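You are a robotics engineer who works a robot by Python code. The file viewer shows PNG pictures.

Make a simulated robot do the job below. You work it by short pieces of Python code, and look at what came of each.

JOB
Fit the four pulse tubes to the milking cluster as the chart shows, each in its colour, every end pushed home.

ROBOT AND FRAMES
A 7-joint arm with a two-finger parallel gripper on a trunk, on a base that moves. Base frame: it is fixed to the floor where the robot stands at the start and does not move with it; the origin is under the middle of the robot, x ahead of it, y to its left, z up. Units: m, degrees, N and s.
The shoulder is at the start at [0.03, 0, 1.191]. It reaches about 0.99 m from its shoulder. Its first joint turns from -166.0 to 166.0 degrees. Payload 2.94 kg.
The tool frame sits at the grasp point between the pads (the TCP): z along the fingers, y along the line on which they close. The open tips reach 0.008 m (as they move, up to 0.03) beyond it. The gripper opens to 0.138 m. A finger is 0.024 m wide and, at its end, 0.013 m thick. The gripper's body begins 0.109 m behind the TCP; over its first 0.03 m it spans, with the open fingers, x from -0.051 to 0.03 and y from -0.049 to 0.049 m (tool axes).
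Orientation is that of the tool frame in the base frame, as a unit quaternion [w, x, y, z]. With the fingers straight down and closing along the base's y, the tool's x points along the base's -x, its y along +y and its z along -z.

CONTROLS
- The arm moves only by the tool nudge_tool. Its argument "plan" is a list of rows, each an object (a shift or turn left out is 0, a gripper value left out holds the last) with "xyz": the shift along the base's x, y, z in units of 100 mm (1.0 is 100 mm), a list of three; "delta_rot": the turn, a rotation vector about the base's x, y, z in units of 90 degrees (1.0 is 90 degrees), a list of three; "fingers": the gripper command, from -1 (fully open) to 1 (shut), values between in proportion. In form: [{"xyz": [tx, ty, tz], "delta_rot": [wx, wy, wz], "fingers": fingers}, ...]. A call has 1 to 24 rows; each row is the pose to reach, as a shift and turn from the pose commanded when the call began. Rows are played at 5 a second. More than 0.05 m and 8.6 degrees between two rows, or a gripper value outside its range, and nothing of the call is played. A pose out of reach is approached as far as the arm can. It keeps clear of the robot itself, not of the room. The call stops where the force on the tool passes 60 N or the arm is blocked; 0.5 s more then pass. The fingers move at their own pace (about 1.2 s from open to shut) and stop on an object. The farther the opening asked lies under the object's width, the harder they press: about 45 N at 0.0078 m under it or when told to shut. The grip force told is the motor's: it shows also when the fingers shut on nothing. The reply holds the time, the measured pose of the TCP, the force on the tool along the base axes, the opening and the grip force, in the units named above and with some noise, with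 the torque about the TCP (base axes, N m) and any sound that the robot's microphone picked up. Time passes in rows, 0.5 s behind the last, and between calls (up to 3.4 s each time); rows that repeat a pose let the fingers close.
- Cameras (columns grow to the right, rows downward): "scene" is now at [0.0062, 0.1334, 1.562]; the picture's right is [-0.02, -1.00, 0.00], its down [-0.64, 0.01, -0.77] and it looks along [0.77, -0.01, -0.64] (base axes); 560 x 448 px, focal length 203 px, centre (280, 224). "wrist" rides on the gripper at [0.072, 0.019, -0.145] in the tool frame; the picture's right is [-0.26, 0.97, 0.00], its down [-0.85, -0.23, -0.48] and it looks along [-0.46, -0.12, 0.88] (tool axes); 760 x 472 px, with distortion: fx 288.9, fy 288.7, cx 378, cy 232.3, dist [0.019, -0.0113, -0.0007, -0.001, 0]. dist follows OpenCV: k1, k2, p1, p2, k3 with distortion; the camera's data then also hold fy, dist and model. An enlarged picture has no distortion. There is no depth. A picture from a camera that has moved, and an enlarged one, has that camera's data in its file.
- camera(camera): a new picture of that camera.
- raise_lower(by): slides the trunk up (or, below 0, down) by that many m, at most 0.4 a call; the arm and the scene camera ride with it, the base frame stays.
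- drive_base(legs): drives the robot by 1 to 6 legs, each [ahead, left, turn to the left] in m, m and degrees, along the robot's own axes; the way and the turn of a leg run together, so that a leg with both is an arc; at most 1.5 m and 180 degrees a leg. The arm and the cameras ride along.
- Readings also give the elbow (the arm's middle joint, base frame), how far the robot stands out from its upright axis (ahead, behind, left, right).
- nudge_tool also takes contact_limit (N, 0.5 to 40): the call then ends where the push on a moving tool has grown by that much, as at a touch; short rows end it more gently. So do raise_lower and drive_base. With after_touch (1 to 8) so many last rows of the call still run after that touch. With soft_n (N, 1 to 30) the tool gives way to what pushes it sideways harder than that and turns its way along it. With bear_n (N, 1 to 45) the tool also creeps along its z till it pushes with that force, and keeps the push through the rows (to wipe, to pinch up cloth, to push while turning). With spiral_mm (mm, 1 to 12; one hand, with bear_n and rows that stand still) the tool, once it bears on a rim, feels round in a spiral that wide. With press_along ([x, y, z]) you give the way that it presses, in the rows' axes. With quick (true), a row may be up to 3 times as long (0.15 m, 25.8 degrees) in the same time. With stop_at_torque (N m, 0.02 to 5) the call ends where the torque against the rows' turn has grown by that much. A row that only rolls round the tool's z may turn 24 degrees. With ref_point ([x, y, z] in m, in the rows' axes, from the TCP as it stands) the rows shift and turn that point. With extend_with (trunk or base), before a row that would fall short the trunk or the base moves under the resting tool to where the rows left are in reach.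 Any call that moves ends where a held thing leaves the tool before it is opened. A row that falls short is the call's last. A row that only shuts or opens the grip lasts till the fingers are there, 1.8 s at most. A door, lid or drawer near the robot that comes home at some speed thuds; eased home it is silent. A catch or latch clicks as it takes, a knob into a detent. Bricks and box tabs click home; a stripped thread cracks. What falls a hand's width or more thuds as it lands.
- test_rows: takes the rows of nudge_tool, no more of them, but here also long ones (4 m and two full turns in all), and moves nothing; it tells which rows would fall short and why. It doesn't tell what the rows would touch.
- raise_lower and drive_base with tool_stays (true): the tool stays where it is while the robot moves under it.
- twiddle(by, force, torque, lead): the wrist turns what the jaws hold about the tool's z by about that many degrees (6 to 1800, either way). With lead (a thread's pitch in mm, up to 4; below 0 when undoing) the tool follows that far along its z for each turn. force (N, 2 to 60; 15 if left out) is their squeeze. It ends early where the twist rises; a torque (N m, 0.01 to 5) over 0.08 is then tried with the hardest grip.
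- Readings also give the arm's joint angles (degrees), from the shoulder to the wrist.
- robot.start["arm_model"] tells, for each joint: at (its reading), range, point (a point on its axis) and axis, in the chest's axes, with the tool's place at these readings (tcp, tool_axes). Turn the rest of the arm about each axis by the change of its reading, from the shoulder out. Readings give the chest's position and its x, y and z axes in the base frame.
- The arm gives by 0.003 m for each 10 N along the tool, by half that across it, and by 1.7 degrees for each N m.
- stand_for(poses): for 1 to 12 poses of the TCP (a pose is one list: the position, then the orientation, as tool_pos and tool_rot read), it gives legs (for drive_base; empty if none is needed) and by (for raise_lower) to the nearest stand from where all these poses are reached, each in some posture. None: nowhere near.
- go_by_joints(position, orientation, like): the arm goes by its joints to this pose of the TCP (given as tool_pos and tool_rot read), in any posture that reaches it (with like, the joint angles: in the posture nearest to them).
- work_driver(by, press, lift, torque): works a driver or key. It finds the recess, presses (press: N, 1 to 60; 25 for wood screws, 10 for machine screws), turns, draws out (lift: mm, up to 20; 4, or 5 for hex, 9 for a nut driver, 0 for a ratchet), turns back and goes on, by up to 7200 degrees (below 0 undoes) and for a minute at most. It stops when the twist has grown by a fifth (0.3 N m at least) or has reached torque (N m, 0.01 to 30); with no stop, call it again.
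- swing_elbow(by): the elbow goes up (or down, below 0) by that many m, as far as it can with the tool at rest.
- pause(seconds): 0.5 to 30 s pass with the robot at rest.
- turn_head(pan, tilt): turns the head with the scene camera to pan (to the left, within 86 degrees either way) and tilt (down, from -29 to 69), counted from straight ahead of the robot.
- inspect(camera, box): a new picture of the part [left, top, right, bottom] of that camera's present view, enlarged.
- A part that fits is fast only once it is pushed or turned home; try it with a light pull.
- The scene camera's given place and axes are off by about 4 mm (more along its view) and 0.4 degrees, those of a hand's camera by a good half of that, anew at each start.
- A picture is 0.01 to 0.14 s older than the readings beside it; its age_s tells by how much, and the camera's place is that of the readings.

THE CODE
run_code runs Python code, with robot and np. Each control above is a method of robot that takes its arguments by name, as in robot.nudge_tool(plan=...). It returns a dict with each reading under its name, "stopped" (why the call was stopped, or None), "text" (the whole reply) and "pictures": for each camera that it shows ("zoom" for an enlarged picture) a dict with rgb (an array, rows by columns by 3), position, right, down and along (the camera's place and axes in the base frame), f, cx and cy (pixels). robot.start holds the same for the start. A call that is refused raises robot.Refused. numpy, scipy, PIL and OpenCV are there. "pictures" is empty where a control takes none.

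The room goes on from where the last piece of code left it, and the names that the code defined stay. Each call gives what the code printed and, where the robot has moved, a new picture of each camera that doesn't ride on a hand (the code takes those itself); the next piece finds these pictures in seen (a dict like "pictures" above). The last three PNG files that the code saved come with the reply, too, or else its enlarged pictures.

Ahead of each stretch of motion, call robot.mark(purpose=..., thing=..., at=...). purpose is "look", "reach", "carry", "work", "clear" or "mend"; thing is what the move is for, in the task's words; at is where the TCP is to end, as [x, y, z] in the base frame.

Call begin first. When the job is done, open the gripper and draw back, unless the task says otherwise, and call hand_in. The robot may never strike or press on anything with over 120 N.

Request:
begin()

```text
The code runs in /workdir/runs/start0.
time: 0.0
tool_pos: [0.3003, 0.1862, 1.3747]
tool_rot: [0.0, 0.0, 1.0, 0.0]
wrist_force: [0.7, -0.4, 0.2]
ft_torque: [0.06, 0.0, 0.01]
opening: 0.1382
gripper_force: 0.1
joint angles: [-37.0, -7.0, -2.0, 87.1, -0.3, 100.0, 35.0]
elbow: [0.0224, -0.0099, 1.5526]
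trunk travel left (down, up): [-0.411, 0.043]
robot x, y, heading: [0.0026, -0.0032, 0.0]
stands out: [0.351, 0.283, 0.283, 0.283]
chest position: [0.0003, -0.0009, 1.1913]
chest axes: [[1.0, 0.0, 0.0], [0.0, 1.0, 0.0], [0.0, 0.0, 1.0]]
head pan, tilt: [-1.1, 39.6]
at 0 s; pictures: scene
```

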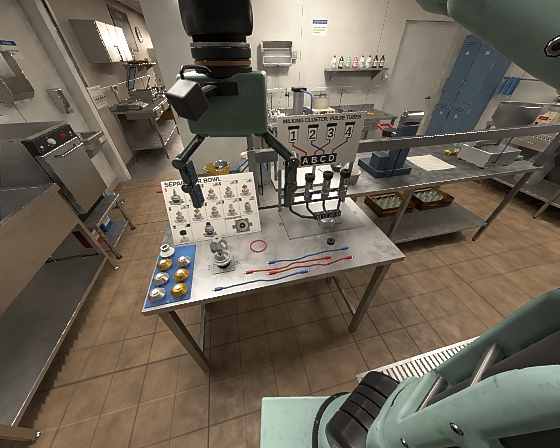

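```python
from PIL import Image
import cv2
print(robot.start.keys())
print(robot.start['arm_model'])
def save(p,name,scale=1):
    im=Image.fromarray(p['rgb'])
    if scale!=1: im=im.resize((int(im.width*scale),int(im.height*scale)),Image.LANCZOS)
    im.save(name)
def info(p): return {k:(np.round(v,4).tolist() if not isinstance(v,str) else v) for k,v in p.items() if k!='rgb'}
def insp(cam,box,name,scale=1):
    r=robot.inspect(camera=cam,box=box)
    p=r['pictures']['zoom']; save(p,name,scale); return p
z1=insp('scene',[268,105,368,185],'a.png')
z2=insp('scene',[275,160,375,240],'b.png')
z3=insp('scene',[200,205,370,310],'c.png')
print(info(z1),z1['rgb'].shape)
```

```text
dict_keys(['stopped', 'text', 'time', 'tool_pos', 'tool_rot', 'wrist_force', 'ft_torque', 'opening', 'gripper_force', 'joint angles', 'elbow', 'trunk travel left (down, up)', 'robot x, y, heading', 'stands out', 'chest position', 'chest axes', 'head pan, tilt', 'pictures', 'arm_model'])
{'at': [-37.0, -7.03, -1.98, 87.07, -0.25, 99.96, 35.0], 'range': [[-164.0, 164.0], [-84.0, 118.0], [-147.0, 147.0], [2.0, 147.0], [-164.0, 164.0], [-115.0, 115.0], [-172.0, 172.0]], 'point': [[0.03, 0.0, -0.14], [0.03, 0.0, 0.0], [0.0194, -0.008, 0.1072], [0.0226, -0.007, 0.3615], [0.1082, 0.0527, 0.4145], [0.3002, 0.1872, 0.4557], [0.3002, 0.1871, 0.3857]], 'axis': [[0.0, 0.0, -1.0], [-0.6018, 0.7986, 0.0], [-0.0978, -0.0737, 0.9925], [-0.5741, 0.8188, 0.0042], [0.8068, 0.5649, 0.1729], [-0.5735, 0.8192, -0.0001], [0.0, -0.0001, -1.0]], 'slides': [False, False, False, False, False, False, False], 'tcp': [0.3003, 0.1871, 0.1837], 'tool_axes': [[-1.0, 0.0, 0.0], [0.0, 1.0, -0.0001], [0.0, -0.0001, -1.0]]}
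{'position': [0.0062, 0.1334, 1.562], 'right': [-0.0189, -0.9998, 0.0], 'down': [-0.6372, 0.0121, -0.7706], 'along': [0.7705, -0.0146, -0.6373], 'f': 1136.6, 'cx': 67.2, 'cy': 666.4, 'age_s': 0.019} (448, 560, 3)
at 0 s; pictures: a.png, b.png, c.png
```

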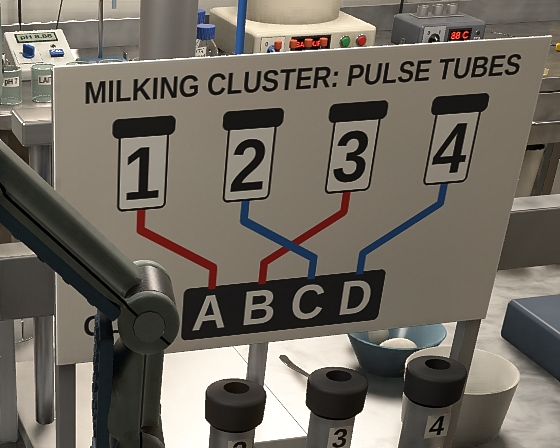

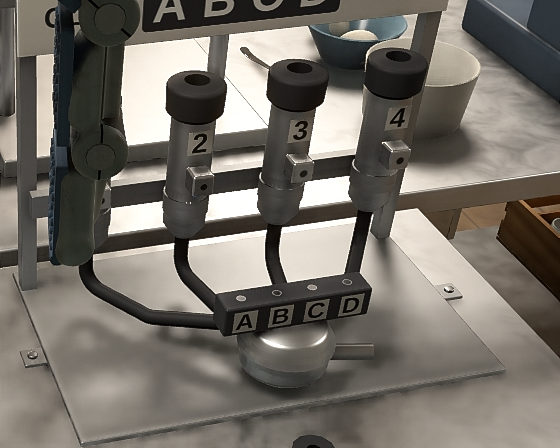

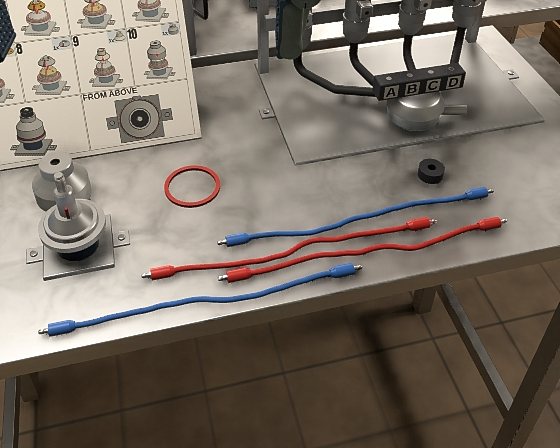

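```python
z4=insp('scene',[305,178,355,228],'a.png',2)
z5=insp('scene',[205,258,285,300],'b.png',2)
w0=robot.camera(camera='wrist')['pictures']['wrist']; save(w0,'c.png',1.5)
print(info(w0))
```

```text
{'position': [0.2306, 0.2074, 1.5202], 'right': [0.2619, 0.9651, 0.001], 'down': [0.8483, -0.2308, 0.4766], 'along': [0.4602, -0.124, -0.8792], 'f': 288.9, 'cx': 378.0, 'cy': 232.3, 'fy': 288.7, 'dist': [0.019, -0.0113, -0.0007, -0.001, 0.0], 'model': 'radial', 'age_s': 0.047}
at 0 s; pictures: a.png, b.png, c.png
```

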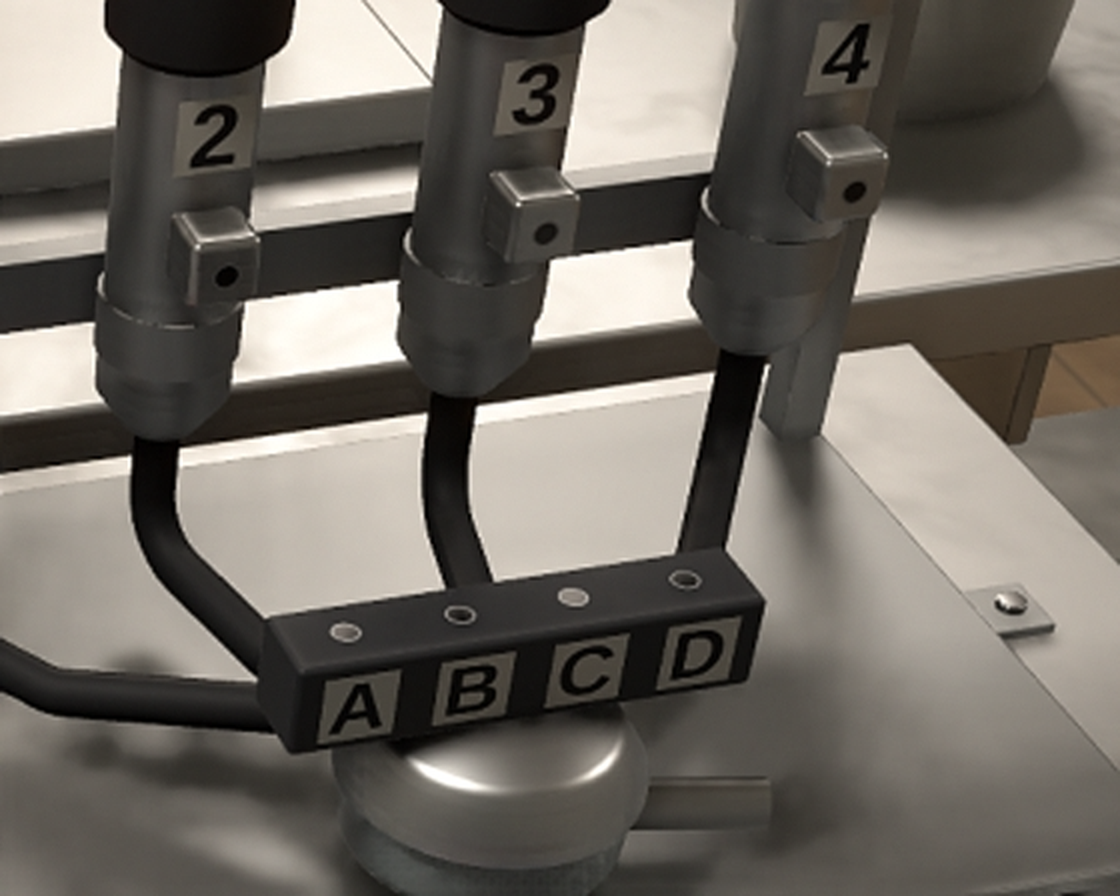

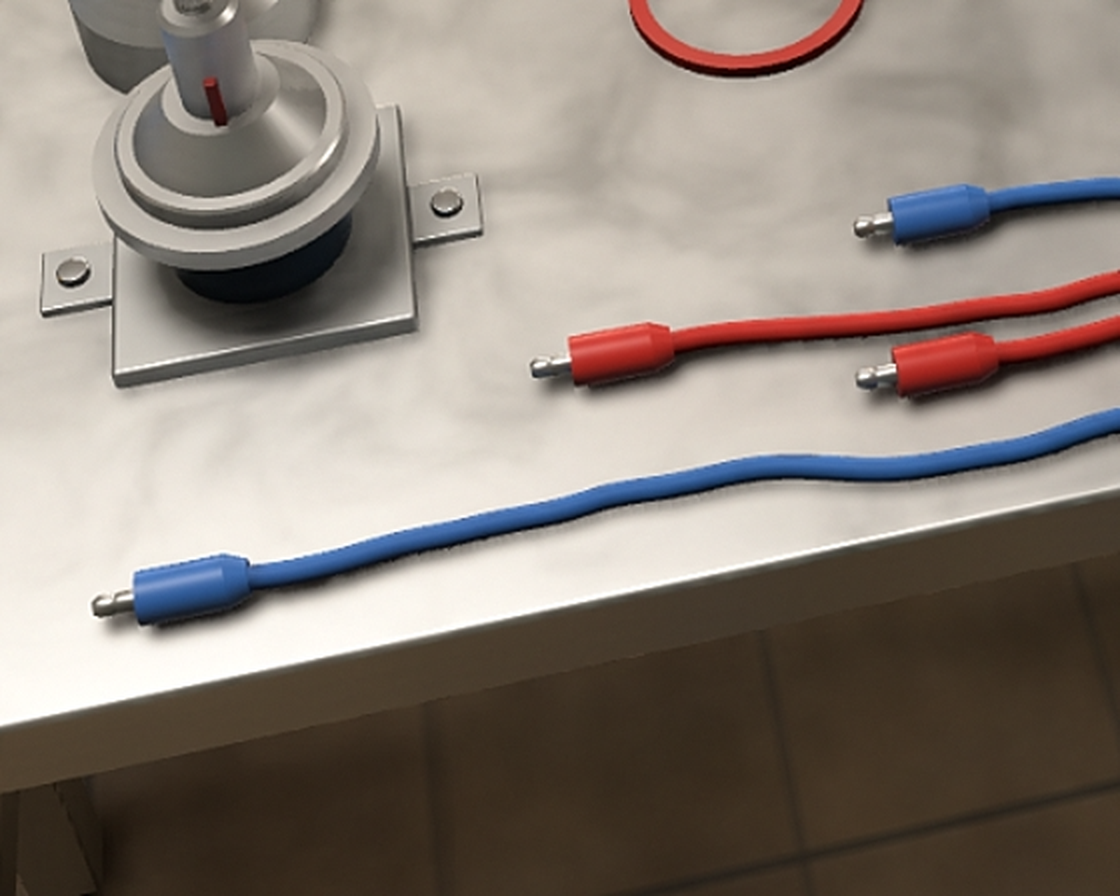

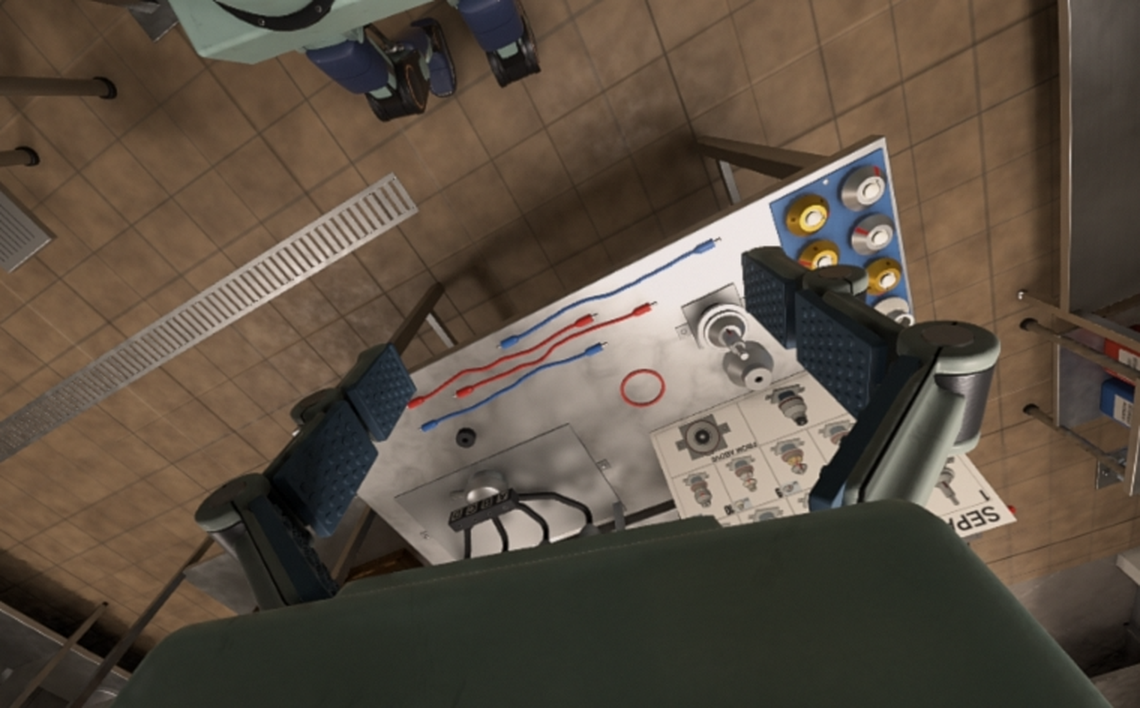

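```python
zw1=insp('wrist',[285,305,365,355],'a.png',1.5)
zw2=insp('wrist',[375,150,505,240],'b.png',1.5)
zw3=insp('wrist',[262,215,372,300],'c.png',1.5)
for z in (zw1,zw2,zw3): print(info(z),z['rgb'].shape)
```

```text
{'position': [0.2306, 0.2074, 1.5202], 'right': [0.2619, 0.9651, 0.001], 'down': [0.8483, -0.2308, 0.4766], 'along': [0.4602, -0.124, -0.8792], 'f': 2730.8, 'cx': 879.1, 'cy': -685.5, 'age_s': 0.047} (473, 760, 3)
{'position': [0.2306, 0.2074, 1.5202], 'right': [0.2619, 0.9651, 0.001], 'down': [0.8483, -0.2308, 0.4766], 'along': [0.4602, -0.124, -0.8792], 'f': 1518.5, 'cx': 54.8, 'cy': 431.9, 'age_s': 0.047} (473, 760, 3)
{'position': [0.2306, 0.2074, 1.5202], 'right': [0.2619, 0.9651, 0.001], 'down': [0.8483, -0.2308, 0.4766], 'along': [0.4602, -0.124, -0.8792], 'f': 1605.6, 'cx': 717.5, 'cy': 96.1, 'age_s': 0.047} (473, 760, 3)
at 0 s; pictures: a.png, b.png, c.png
```

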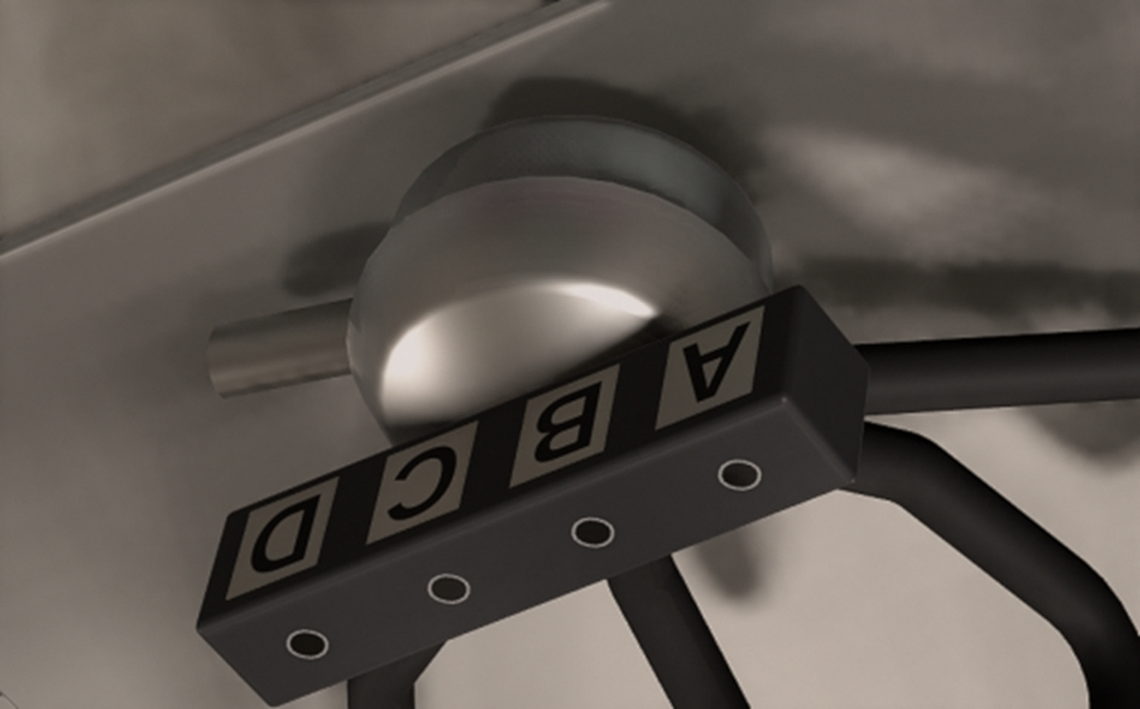

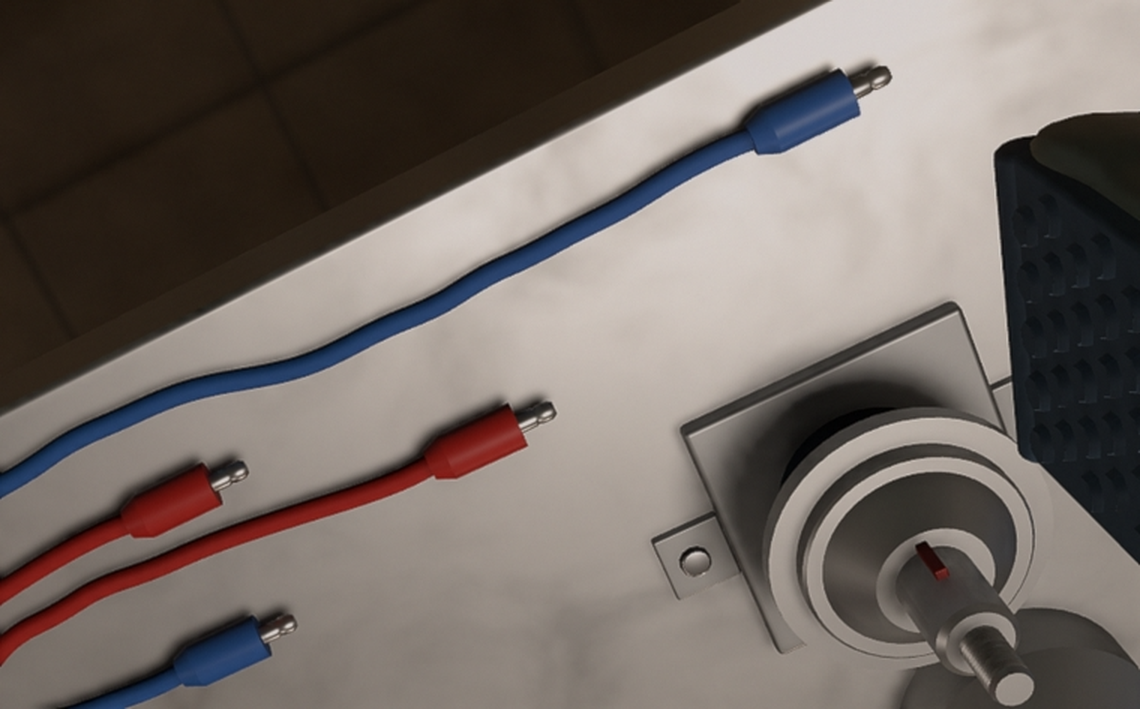

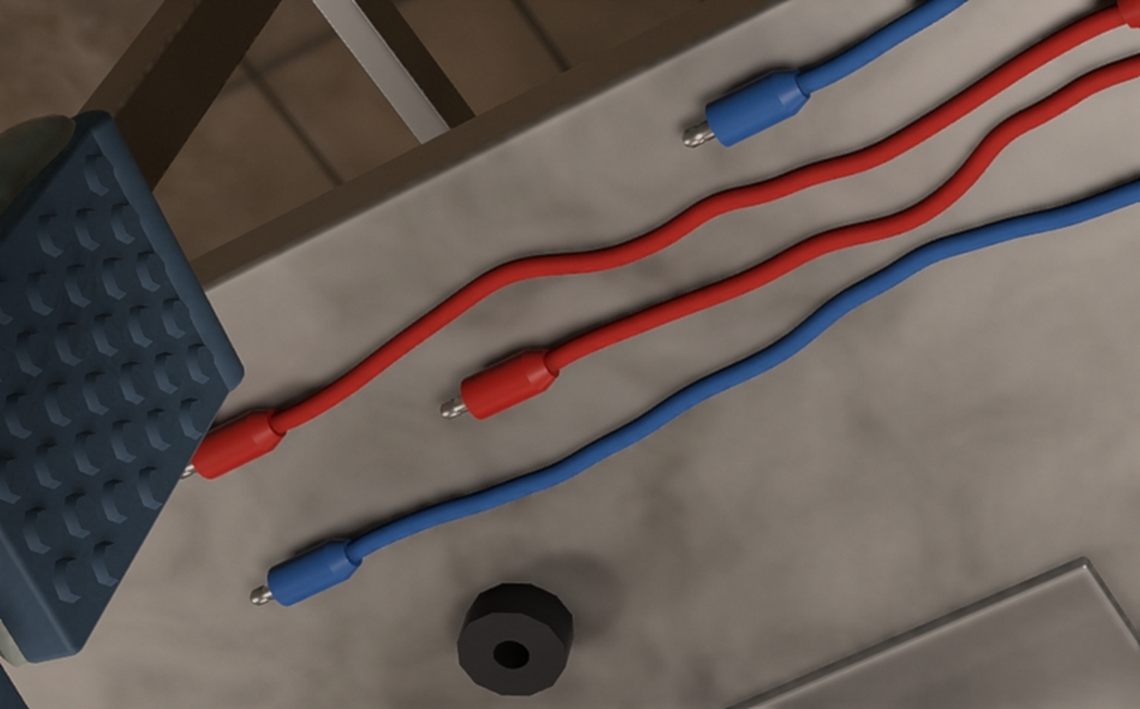

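```python
from scipy.spatial.transform import Rotation as Rot
np.set_printoptions(precision=4,suppress=True,linewidth=160)
A_=np.array
def ray(p,u,v,s=1):
    u=(u+0.5)/s-0.5; v=(v+0.5)/s-0.5
    if 'dist' in p and p['dist'] is not None:
        K=A_([[p['f'],0,p['cx']],[0,p['fy'],p['cy']],[0,0,1]])
        x,y=cv2.undistortPoints(A_([[[u,v]]],dtype=float),K,A_(p['dist'],dtype=float))[0,0]
    else:
        x=(u-p['cx'])/p['f']; y=(v-p['cy'])/p['f']
    d=A_(p['along'])+x*A_(p['right'])+y*A_(p['down'])
    return A_(p['position']),d/np.linalg.norm(d)
def tri(*rays):
    M=np.zeros((3,3));b=np.zeros(3)
    for o,d in rays:
        P=np.eye(3)-np.outer(d,d);M+=P;b+=P@o
    x=np.linalg.solve(M,b)
    return x,[round(float(np.linalg.norm(np.cross(x-o,d))*1000),2) for o,d in rays]
def onz(r,z):
    o,d=r; return o+d*(z-o[2])/d[2]
def proj(p,X,s=1):
    X=A_(X)-A_(p['position'])
    x=X@A_(p['right']);y=X@A_(p['down']);z=X@A_(p['along'])
    x=x/z;y=y/z
    if 'dist' in p and p['dist'] is not None:
        k1,k2,p1,p2,k3=p['dist'];r2=x*x+y*y;k=1+k1*r2+k2*r2*r2+k3*r2**3
        x,y=x*k+2*p1*x*y+p2*(r2+2*x*x),y*k+p1*(r2+2*y*y)+2*p2*x*y
        u=p['cx']+p['f']*x;v=p['cy']+p['fy']*y
    else:
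        u=p['cx']+p['f']*x;v=p['cy']+p['f']*y
    return A_([(u+.5)*s-.5,(v+.5)*s-.5]).T
for n,a,b in [('A',(345,632),(739,474)),('B',(459,614),(592,532)),('C',(572,597),(449,588)),('D',(684,579),(307,643))]:
    print(n,*tri(ray(z4,*a,2),ray(zw1,*b,1.5)))
for n,a,b in [('b1L',(100,605),(881,76)),('r2L',(538,367),(546,411)),('r1L',(864,379),(238,470)),('b2L',(861,226),(288,622))]:
    print(n,*tri(ray(z5,*a,2),ray(zw2,*b,1.5)))
z6=insp('scene',[290,230,360,285],'a.png',2)
```

```text
A [ 0.825  -0.0727  0.951 ] [1.24, 1.24]
B [ 0.833  -0.1064  0.9509] [1.25, 1.25]
C [ 0.8423 -0.1407  0.9495] [1.35, 1.35]
D [ 0.8499 -0.1745  0.9497] [1.52, 1.52]
b1L [0.453  0.3869 0.8645] [0.67, 0.67]
r2L [0.5307 0.2758 0.8646] [0.35, 0.35]
r1L [0.526  0.1789 0.8625] [0.22, 0.22]
b2L [0.582  0.1818 0.8647] [0.18, 0.18]
at 0 s; pictures: a.png
```

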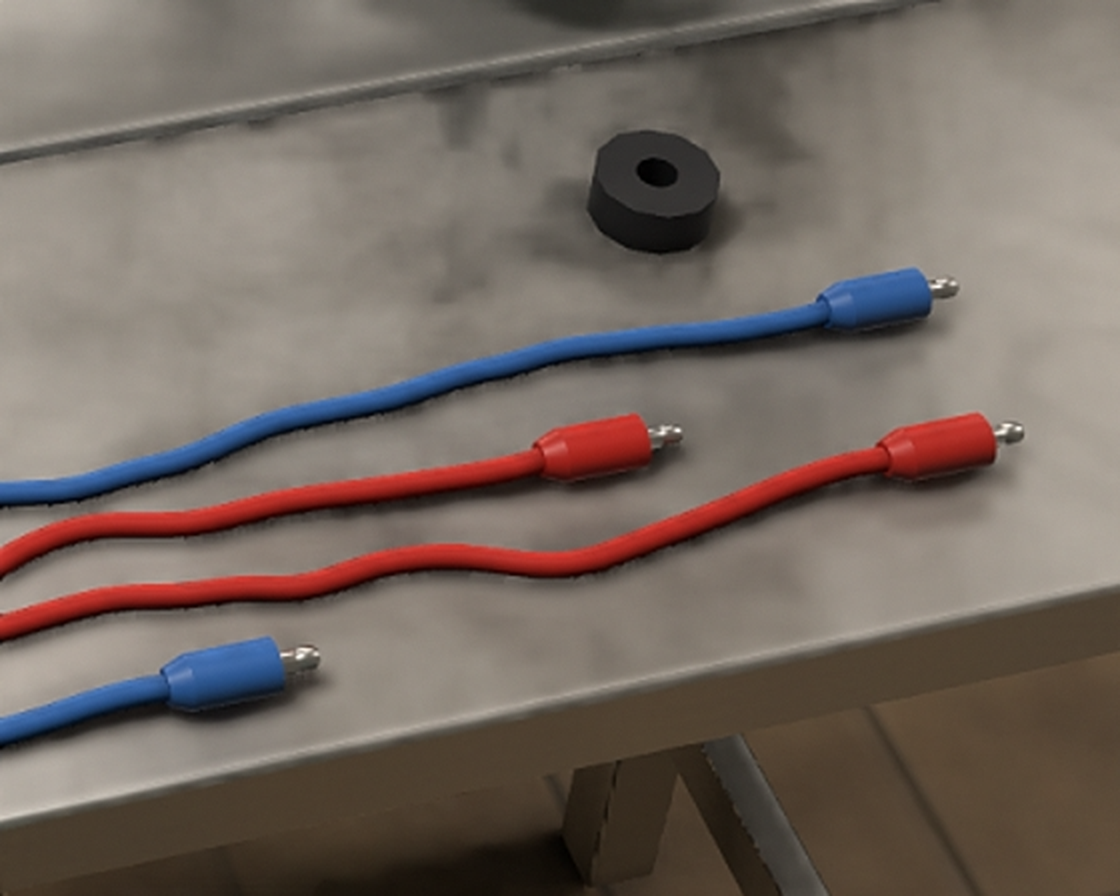

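```python
for n,a,b in [('b1R',(311,657),(692,136)),('r2R',(674,434),(450,408)),('b2R',(951,287),(259,596)),('black',(656,172),(511,653))]:
    print(n,*tri(ray(z6,*a,2),ray(zw3,*b,1.5)))
zt=0.864
P={}
for n,z,a in [('b1L',z5,(100,605)),('r2L',z5,(538,367)),('r1L',z5,(864,379)),('b2L',z5,(861,226)),('b1R',z6,(311,657)),('r2R',z6,(674,434)),('b2R',z6,(951,287)),('r1R',z6,(1016,432))]:
    P[n]=onz(ray(z,*a,2),zt)
for k in ['b1','r1','r2','b2']:
    d=P[k+'L']-P[k+'R'];print(k,np.linalg.norm(d),np.degrees(np.arctan2(-d[0],d[1])))
M0=A_([0.8375,-0.1235,0]);th=np.radians(14)
F=A_([np.cos(th),np.sin(th),0]);L=A_([-np.sin(th),np.cos(th),0]);U=A_([0,0,1.])
def tf(p): d=A_(p)-M0; return A_([d@F,d@L,d[2]])
for k in P: print(k,P[k],tf(P[k]))
for n,a in [('plateFL',(296,163)),('plateFR',(543,120)),('plateBL',(256,65)),('plateBR',(490,25)),('oring',(192,186)),('black',(430,176)),('edge1',(0,362)),('edge2',(560,245))]:
    p=onz(ray(z3,*a),0.856);print(n,p,tf(p))
z7=insp('scene',[270,165,330,225],'a.png',2)
z8=insp('wrist',[300,300,440,380],'b.png',1.5)
```

```text
b1R [ 0.5428 -0.0014  0.8589] [0.64, 0.64]
r2R [ 0.621  -0.1155  0.8555] [1.18, 1.18]
b2R [ 0.68   -0.2124  0.8521] [1.31, 1.31]
black [ 0.7166 -0.129   0.8664] [1.12, 1.12]
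b1 0.3981152253474488 12.48689653920371
r1 0.3992881687029092 12.82978394845339
r2 0.39868562590806644 12.102186545979567
b2 0.39930984861061075 12.624305208272014
b1L [0.4532 0.3877 0.864 ] [-0.2492  0.589   0.864 ]
r2L [0.531  0.2763 0.864 ] [-0.2007  0.462   0.864 ]
r1L [0.5248 0.179  0.864 ] [-0.2302  0.3691  0.864 ]
b2L [0.5827 0.1817 0.864 ] [-0.1734  0.3578  0.864 ]
b1R [ 0.5393 -0.001   0.864 ] [-0.2597  0.191   0.864 ]
r2R [ 0.6146 -0.1136  0.864 ] [-0.2139  0.0636  0.864 ]
b2R [ 0.67   -0.2079  0.864 ] [-0.183  -0.0414  0.864 ]
r1R [ 0.6135 -0.2104  0.864 ] [-0.2384 -0.0301  0.864 ]
plateFL [0.7409 0.07   0.856 ] [-0.0469  0.2111  0.856 ]
plateFR [ 0.8347 -0.3402  0.856 ] [-0.0552 -0.2096  0.856 ]
plateBL [0.9985 0.1282 0.856 ] [0.2171 0.2053 0.856 ]
plateBR [ 1.1256 -0.3348  0.856 ] [ 0.2284 -0.2747  0.856 ]
oring [0.6953 0.2251 0.856 ] [-0.0536  0.3727  0.856 ]
black [ 0.7093 -0.1279  0.856 ] [-0.1254  0.0268  0.856 ]
edge1 [0.4199 0.4269 0.856 ] [-0.272  0.635  0.856]
edge2 [ 0.5763 -0.2744  0.856 ] [-0.29   -0.0832  0.856 ]
at 0 s; pictures: a.png, b.png
```

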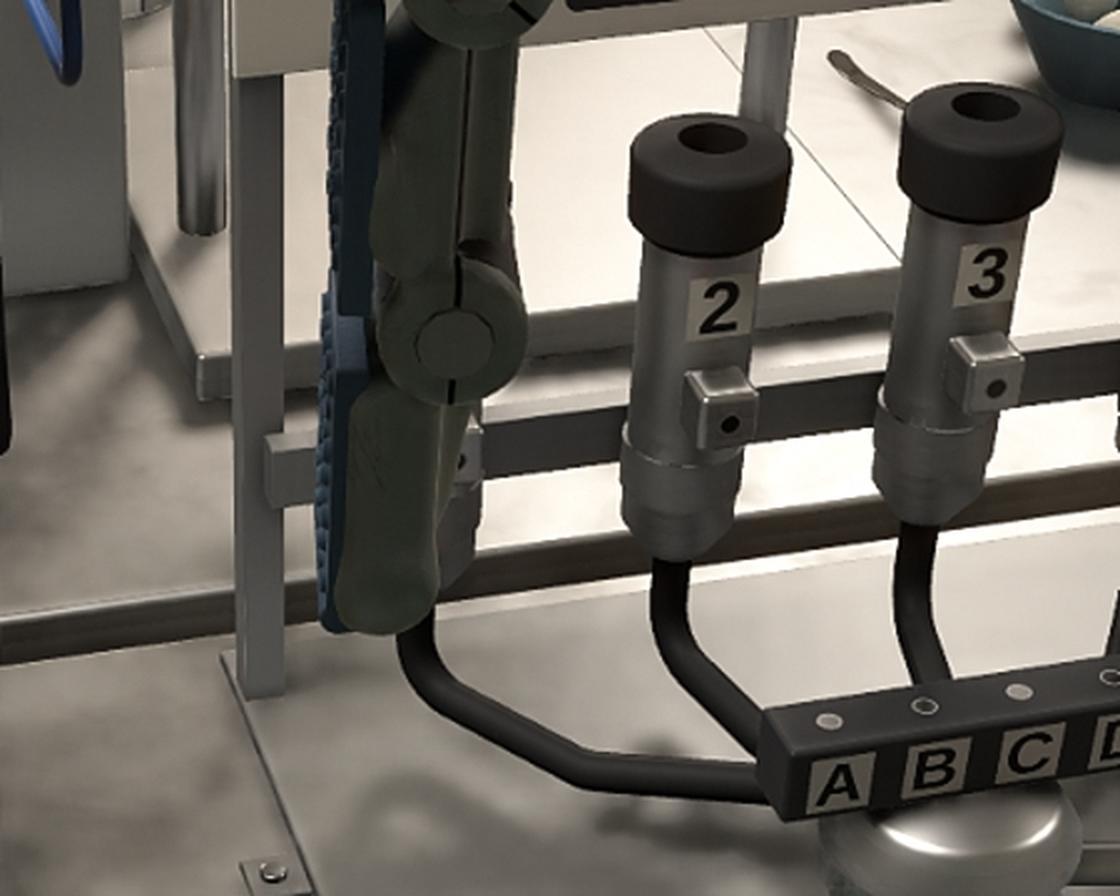

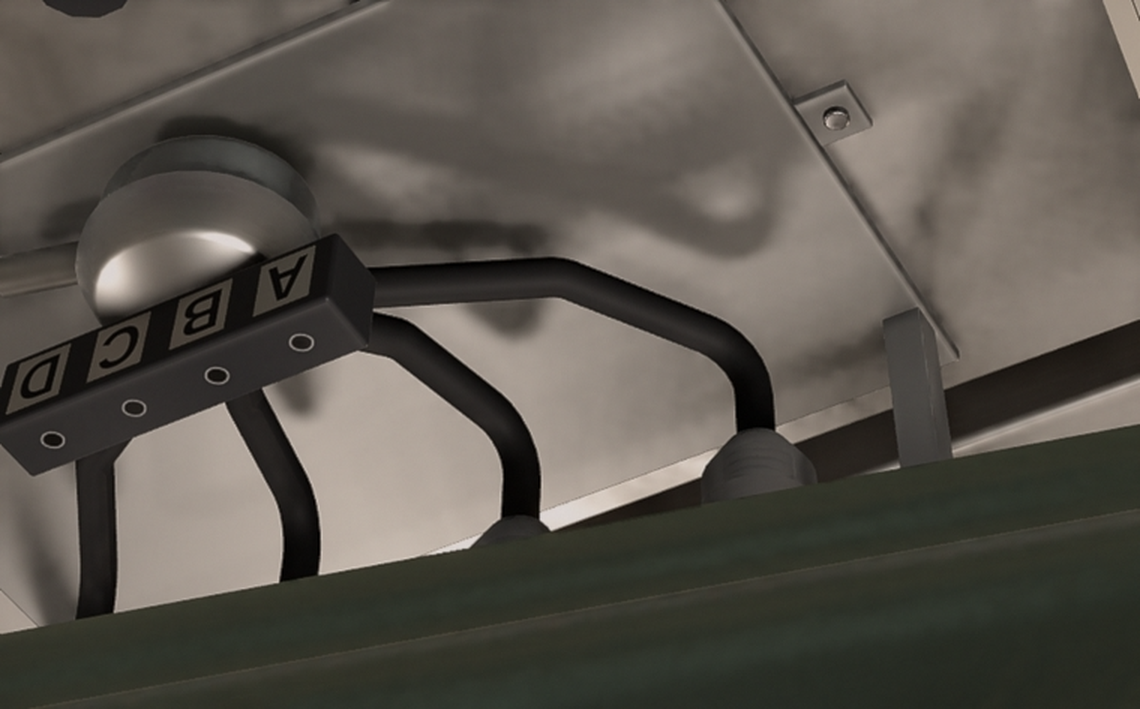

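```python
from scipy.optimize import least_squares
def ray(p,u,v,s=1):
    u=u/s; v=v/s
    if p.get('dist') is not None:
        K=A_([[p['f'],0,p['cx']],[0,p['fy'],p['cy']],[0,0,1]])
        x,y=cv2.undistortPoints(A_([[[u,v]]],dtype=float),K,A_(p['dist'],dtype=float))[0,0]
    else:
        x=(u-p['cx'])/p['f']; y=(v-p['cy'])/p['f']
    d=A_(p['along'])+x*A_(p['right'])+y*A_(p['down'])
    return A_(p['position']),d/np.linalg.norm(d)
th=np.radians(12.6)
F=A_([np.cos(th),np.sin(th),0]);L=A_([-np.sin(th),np.cos(th),0])
def ft(f,l,z): return M0+f*F+l*L+z*U
AM=robot.start['arm_model']
def fk(q,chest=(np.zeros(3),np.eye(3))):
    R=np.eye(3);t=np.zeros(3);pts=[]
    for i in range(7):
        p=A_(AM['point'][i]);a=A_(AM['axis'][i]);a=a/np.linalg.norm(a)
        pts.append(R@p+t)
        Ri=Rot.from_rotvec(a*np.radians(q[i]-AM['at'][i])).as_matrix()
        t=R@(p-Ri@p)+t;R=R@Ri
    c,C=chest
    return C@(R@A_(AM['tcp'])+t)+c, C@R@A_(AM['tool_axes']).T, [C@p+c for p in pts]
lo,hi=A_(AM['range']).T
def ik(p,R,chest,q0=None):
    q0=A_([0,20,0,80,0,70,0.]) if q0 is None else A_(q0)
    def res(q):
        pp,RR,_=fk(q,chest)
        return np.r_[(pp-p)*1000,np.degrees(Rot.from_matrix(RR@R.T).as_rotvec())*3,(q-q0)*0.003,q[2]*0.01]
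    s=least_squares(res,np.clip(q0,lo+1,hi-1),bounds=(lo,hi))
    return s.x,np.linalg.norm(s.fun[:6])
def unit(v): v=A_(v,dtype=float);return v/np.linalg.norm(v)
def Rgrasp(pin,side,alpha,sx=1):
    # pin: pin direction; side: direction (perp. to pin) in which the fingers point at alpha=0; sx=+1 camera on the pin side
    pin=unit(pin);side=unit(side-(side@pin)*pin);a=np.radians(alpha)
    z=np.cos(a)*side+np.sin(a)*pin; x=sx*(np.cos(a)*pin-np.sin(a)*side)
    return np.c_[x,np.cross(z,x),z]
# cups from plane guess
for n,a in [('2',(226,275)),('3',(545,233)),('4',(854,190))]:
    o,d=ray(z4,*a,2)
    for f in (0.10,0.13):
        t=(f-tf(o)[0])/(d@F);print(n,tf(o+t*d))
print(tf(tri(ray(z7,670,560,2),ray(z8,521,516,1.5))[0]), tf(tri(ray(z7,245,697,2),ray(z8,918,309,1.5))[0]))
for bf,bl in [(-0.61,0.10),(-0.61,0.03)]:
    ch=(ft(bf,bl,1.191),np.c_[F,L,U]);print(bf,bl)
    for n,p,R in [('pick1',ft(-0.18,-0.0,0.88),Rgrasp(-L,-U,35)),('pick1b',ft(-0.257,0.23,0.88),Rgrasp(-L,-U,35)),
              ('D',ft(-0.02,-0.053,0.98),Rgrasp(-U,F,35)),('A',ft(-0.02,0.053,0.98),Rgrasp(-U,F,35)),
              ('D45',ft(-0.02,-0.053,0.98),Rgrasp(-U,F+L,35)),
              ('pick2',ft(-0.1,0.15,0.88),Rgrasp(L-0.4*F,-U,15,-1)),('pick2+',ft(-0.1,0.15,0.88),Rgrasp(L-0.4*F,-U,30,1)),
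              ('cup4',ft(0.11,-0.14,1.07),Rgrasp(F,-U,15,-1)),('cup4 25',ft(0.11,-0.14,1.07),Rgrasp(F,-U,25,-1)),('cup1',ft(0.11,0.14,1.07),Rgrasp(F,-U,15,-1))]:
        q,e=ik(p,R,ch);print(n,q.round(0),round(e,2))
```

```text
2 [0.1    0.055  1.0091]
2 [0.13   0.0418 0.9897]
3 [ 0.1    -0.0454  1.0092]
3 [ 0.13   -0.0621  0.9898]
4 [ 0.1    -0.1457  1.0102]
4 [ 0.13   -0.166   0.9908]
[0.1503 0.0522 0.9173] [0.1796 0.2124 0.8601]
-0.61 0.1
pick1 [ -8.  43.  -1. 120. -61.  40. -26.] 0.0
pick1b [-40.  45.   2. 115. -36.  51. -18.] 0.0
D [ 26.  36.   2. 128. -31. -40.   9.] 0.0
A [  8.  34.   1. 133.  -9. -42.   2.] 0.0
D45 [  40.   47.    3.   99.   73.   56. -139.] 0.0
pick2 [   8.   47.    9.  100.   11.   40. -123.] 0.0
pick2+ [ 8. 53. -0. 92. 32. 56. 37.] 0.0
cup4 [ 21.  55.   0.  46.   6.  65. -23.] 0.0
cup4 25 [ 23.  47.   1.  65.  12.  46. -29.] 0.0
cup1 [-4. 45. -0. 65. -1. 55.  4.] 0.0
-0.61 0.03
pick1 [-17.  44.   0. 117. -52.  44. -26.] 0.0
pick1b [-46.  49.   2. 105. -29.  58. -19.] 0.0
D [ 15.  35.   1. 132. -17. -42.   4.] 0.0
A [ -4.  34.  -0. 134.   5. -43.  -1.] 0.0
D45 [  32.   44.    1.  108.   83.   52. -145.] 0.0
pick2 [   1.   47.    9.   99.   12.   39. -116.] 0.0
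pick2+ [ 1. 52.  0. 94. 36. 53. 41.] 0.0
cup4 [ 15.  50.   0.  56.   4.  59. -17.] 0.0
cup4 25 [ 17.  42.   1.  73.  10.  41. -22.] 0.0
cup1 [-10.  47.  -0.  62.  -3.  57.  11.] 0.0
at 0 s; pictures: none, as the robot has not moved
```

```python
for bf,bl,bz in [(-0.63,0.05,1.05),(-0.63,0.05,1.0),(-0.62,0.10,1.03)]:
    ch=(ft(bf,bl,bz),np.c_[F,L,U]);print(bf,bl,bz)
    for n,p,R in [('pick1',ft(-0.18,0.0,0.875),Rgrasp(-L,-U,50)),('pick1b',ft(-0.257,0.23,0.875),Rgrasp(-L,-U,50)),
              ('D',ft(-0.015,-0.053,0.98),Rgrasp(-U,F,50)),('A',ft(-0.015,0.053,0.98),Rgrasp(-U,F,50)),
              ('pick2',ft(-0.1,0.15,0.88),Rgrasp(L-0.4*F,-U,20,-1)),('pick2+',ft(-0.1,0.15,0.88),Rgrasp(L-0.4*F,-U,30,1)),
              ('cup4',ft(0.08,-0.15,1.03),Rgrasp(F,-U,15,-1)),('cup4 25',ft(0.08,-0.15,1.03),Rgrasp(F,-U,25,-1)),('cup1',ft(0.08,0.15,1.03),Rgrasp(F,-U,15,-1))]:
        q,e=ik(p,R,ch);print('  ',n,q.round(0),round(e,2),tf(fk(q,ch)[2][3]))
```

```text
-0.63 0.05 1.05
   pick1 [-20.  35.   1. 113. -52.  67. -33.] 0.0 [-0.382   0.1307  1.327 ]
   pick1b [-47.  42.   2.  98. -32.  84. -25.] 0.0 [-0.4193  0.2453  1.2949]
   D [ 18.  16.   4. 114.  36.  14. -46.] 0.0 [-0.473   0.0119  1.3865]
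   A [ -1.  14.  -0. 116.  -1.   9.   2.] 0.0 [-0.4777  0.0513  1.3903]
   pick2 [   2.   36.    5.   92.   18.   60. -120.] 0.0 [-0.3624  0.0433  1.3226]
   pick2+ [ 2. 40. -0. 89. 30. 68. 50.] 0.0 [-0.3448  0.039   1.306 ]
   cup4 [ 18.  48.   0.  43.   5.  75. -19.] 0.0 [-0.3236 -0.041   1.2647]
   cup4 25 [ 20.  38.   0.  63.  10.  55. -23.] 0.0 [-0.3651 -0.034   1.3118]
   cup1 [-9. 42. -0. 54. -3. 69. 10.] 0.0 [-0.3375  0.0932  1.2949]
-0.63 0.05 1.0
   pick1 [-20.  28.   1. 112. -50.  71. -38.] 0.0 [-0.4105  0.1195  1.3001]
   pick1b [-47.  37.   2.  97. -31.  89. -28.] 0.0 [-0.435   0.2279  1.2682]
   D [ 15.  12.   1. 110.  26.  21. -35.] 0.0 [-0.4954  0.0225  1.3451]
   A [ -0.  10.  -0. 113.  -1.  17.   1.] 0.0 [-0.503   0.0508  1.3484]
   pick2 [   2.   32.    5.   90.   18.   67. -118.] 0.0 [-0.3816  0.0459  1.2882]
   pick2+ [ 2. 35. -0. 87. 29. 73. 53.] 0.0 [-0.3634  0.0399  1.2733]
   cup4 [ 18.  52.   0.  28.   4.  86. -18.] 0.0 [-0.3121 -0.0447  1.1973]
   cup4 25 [ 20.  38.   0.  56.   9.  63. -22.] 0.0 [-0.3664 -0.0332  1.2632]
   cup1 [-9. 43. -0. 44. -2. 78.  9.] 0.0 [-0.3336  0.0938  1.2407]
-0.62 0.1 1.03
   pick1 [-15.  29.   0. 118. -56.  64. -35.] 0.0 [-0.3896  0.1522  1.3265]
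   pick1b [-44.  35.   2. 107. -34.  81. -25.] 0.0 [-0.4217  0.2623  1.3059]
   D [ 23.  15.   2. 111.  40.  20. -55.] 0.0 [-0.4728  0.0521  1.3688]
   A [  8.  12.   2. 116.  18.  13. -23.] 0.0 [-0.4855  0.0858  1.3759]
   pick2 [   7.   33.    5.   93.   17.   64. -124.] 0.0 [-0.368   0.0739  1.3143]
   pick2+ [ 8. 37. -1. 89. 28. 72. 47.] 0.0 [-0.3478  0.0676  1.2966]
   cup4 [ 23.  52.   0.  33.   6.  82. -23.] 0.0 [-0.309  -0.0175  1.225 ]
   cup4 25 [ 25.  40.   1.  57.  11.  61. -28.] 0.0 [-0.3559 -0.0064  1.2843]
   cup1 [-5. 38. -0. 57. -1. 70.  5.] 0.0 [-0.3409  0.1208  1.2913]
at 0 s; pictures: none, as the robot has not moved
```

```python
goal=ft(-0.64,0.08,0)
v=Rot.from_euler('z',-6.3,degrees=True).apply(goal)
robot.mark(purpose='reach',thing='blue pulse tube',at=ft(-0.34,0.267,1.375).tolist())
r=robot.drive_base(legs=[[float(v[0]),float(v[1]),12.6]])
print(r['text'],goal)
w1=robot.camera(camera='wrist')['pictures']['wrist']; save(w1,'a.png',1.5)
```

```text
time: 3.6
tool_pos: [0.4484, 0.0641, 1.3746]
tool_rot: [0.0, -0.111, 0.994, 0.001]
wrist_force: [0.1, -0.3, -0.2]
ft_torque: [0.01, 0.0, 0.01]
opening: 0.1382
gripper_force: 0.1
joint angles: [-50.7, -7.3, -13.7, 87.1, -1.8, 100.0, 36.8]
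elbow: [0.228, -0.1936, 1.5518]
trunk travel left (down, up): [-0.411, 0.042]
robot x, y, heading: [0.1961, -0.1825, 12.7]
stands out: [0.351, 0.283, 0.283, 0.283]
chest position: [0.1973, -0.1842, 1.1898]
chest axes: [[0.9751, 0.2216, -0.0002], [-0.2216, 0.9751, 0.0002], [0.0002, -0.0001, 1.0]]
head pan, tilt: [-1.1, 39.6] [ 0.1955 -0.185   0.    ]
at 4 s; pictures: scene, a.png
```

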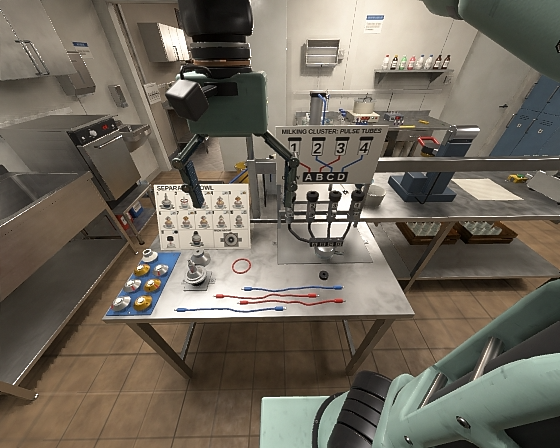

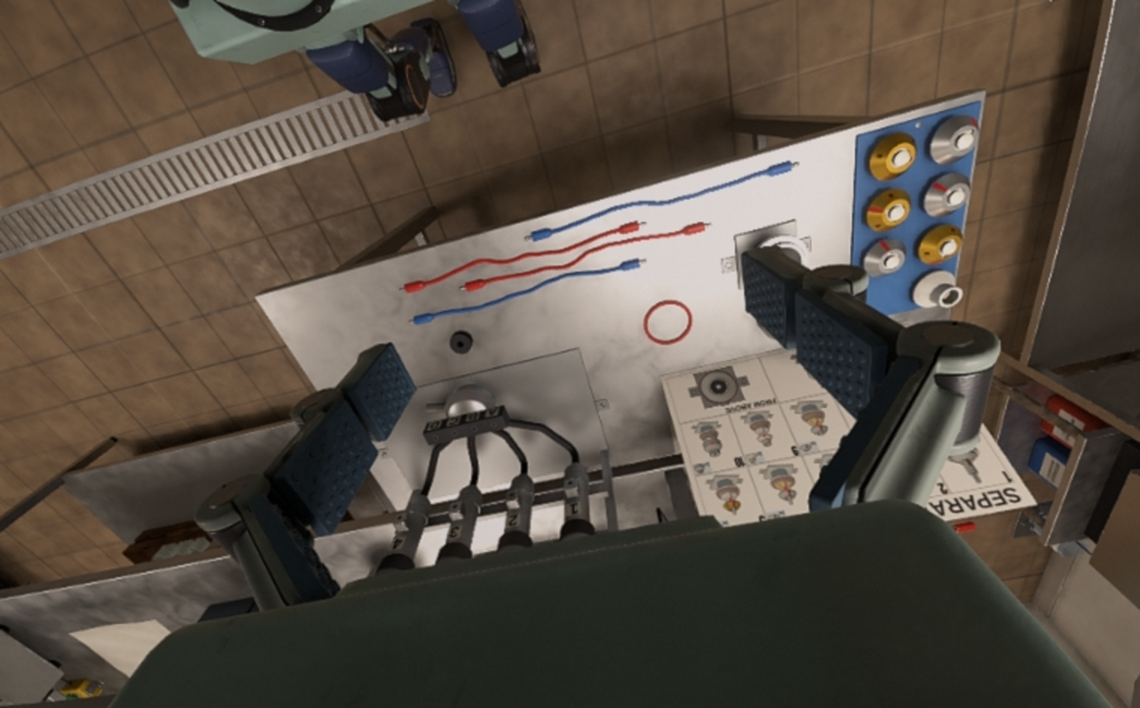

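```python
s1a=insp('scene',[300,198,370,254],'a.png',2)
w1a=insp('wrist',[260,265,400,352],'b.png',1.5)
s1c=insp('scene',[270,120,385,205],'c.png',2)
```

```text
at 4 s; pictures: a.png, b.png, c.png
```

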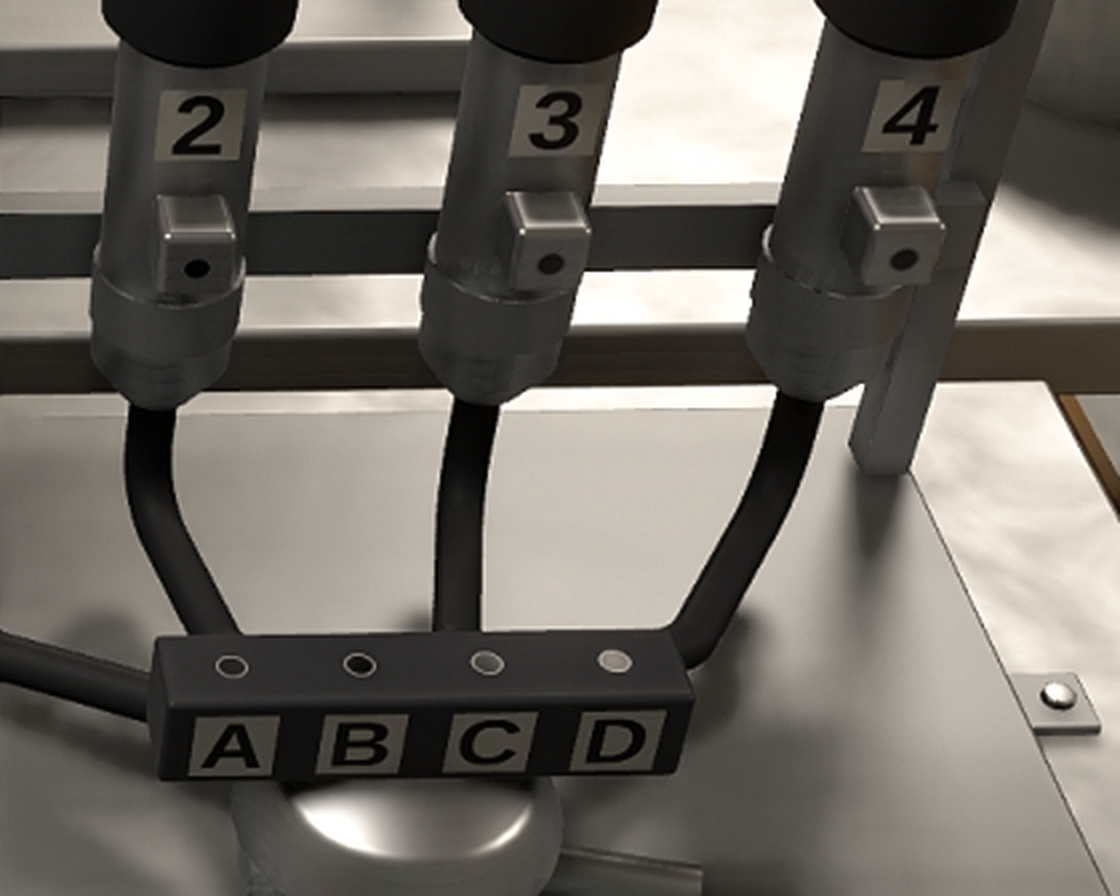

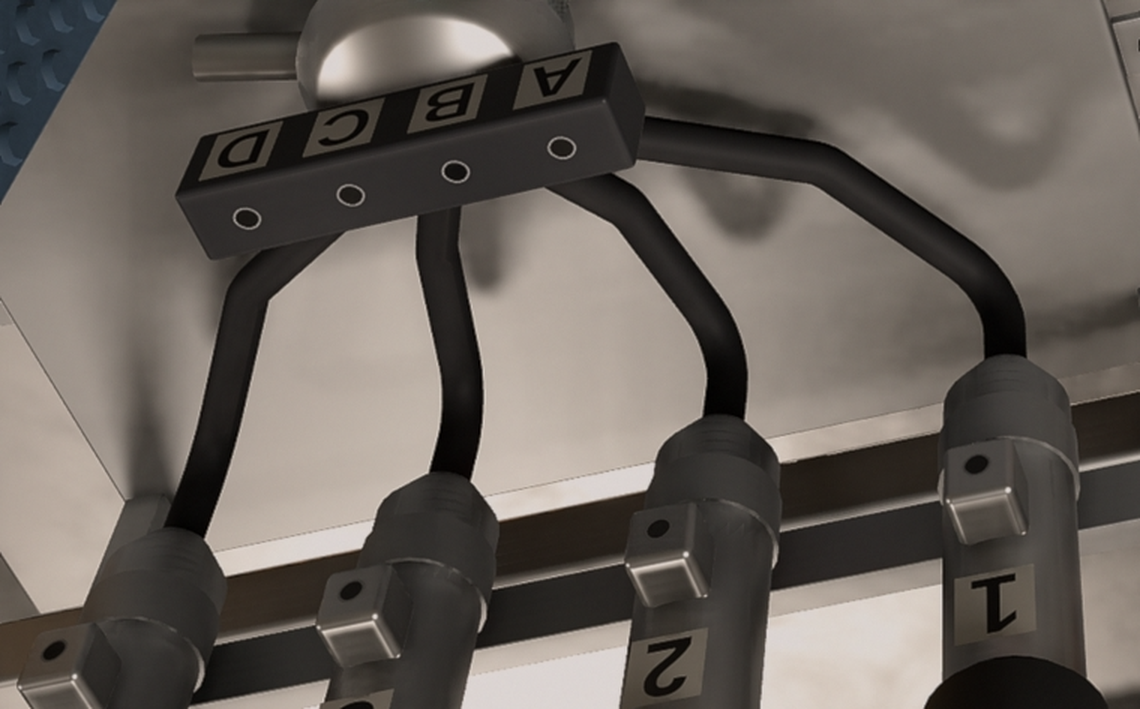

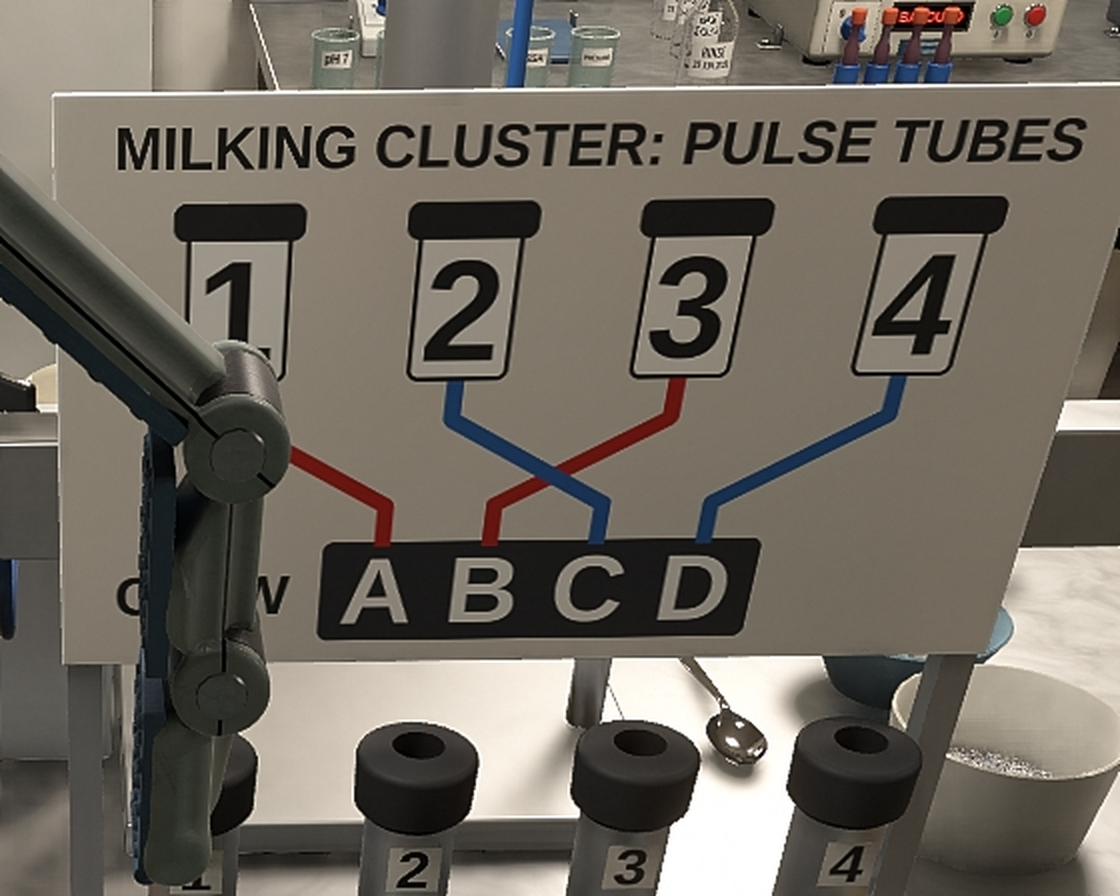

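```python
s1d=insp('scene',[275,260,355,324],'a.png',2)
w1b=insp('wrist',[255,150,395,240],'b.png',1.5)
w1c=insp('wrist',[400,100,540,190],'c.png',1.5)
```

```text
at 4 s; pictures: a.png, b.png, c.png
```

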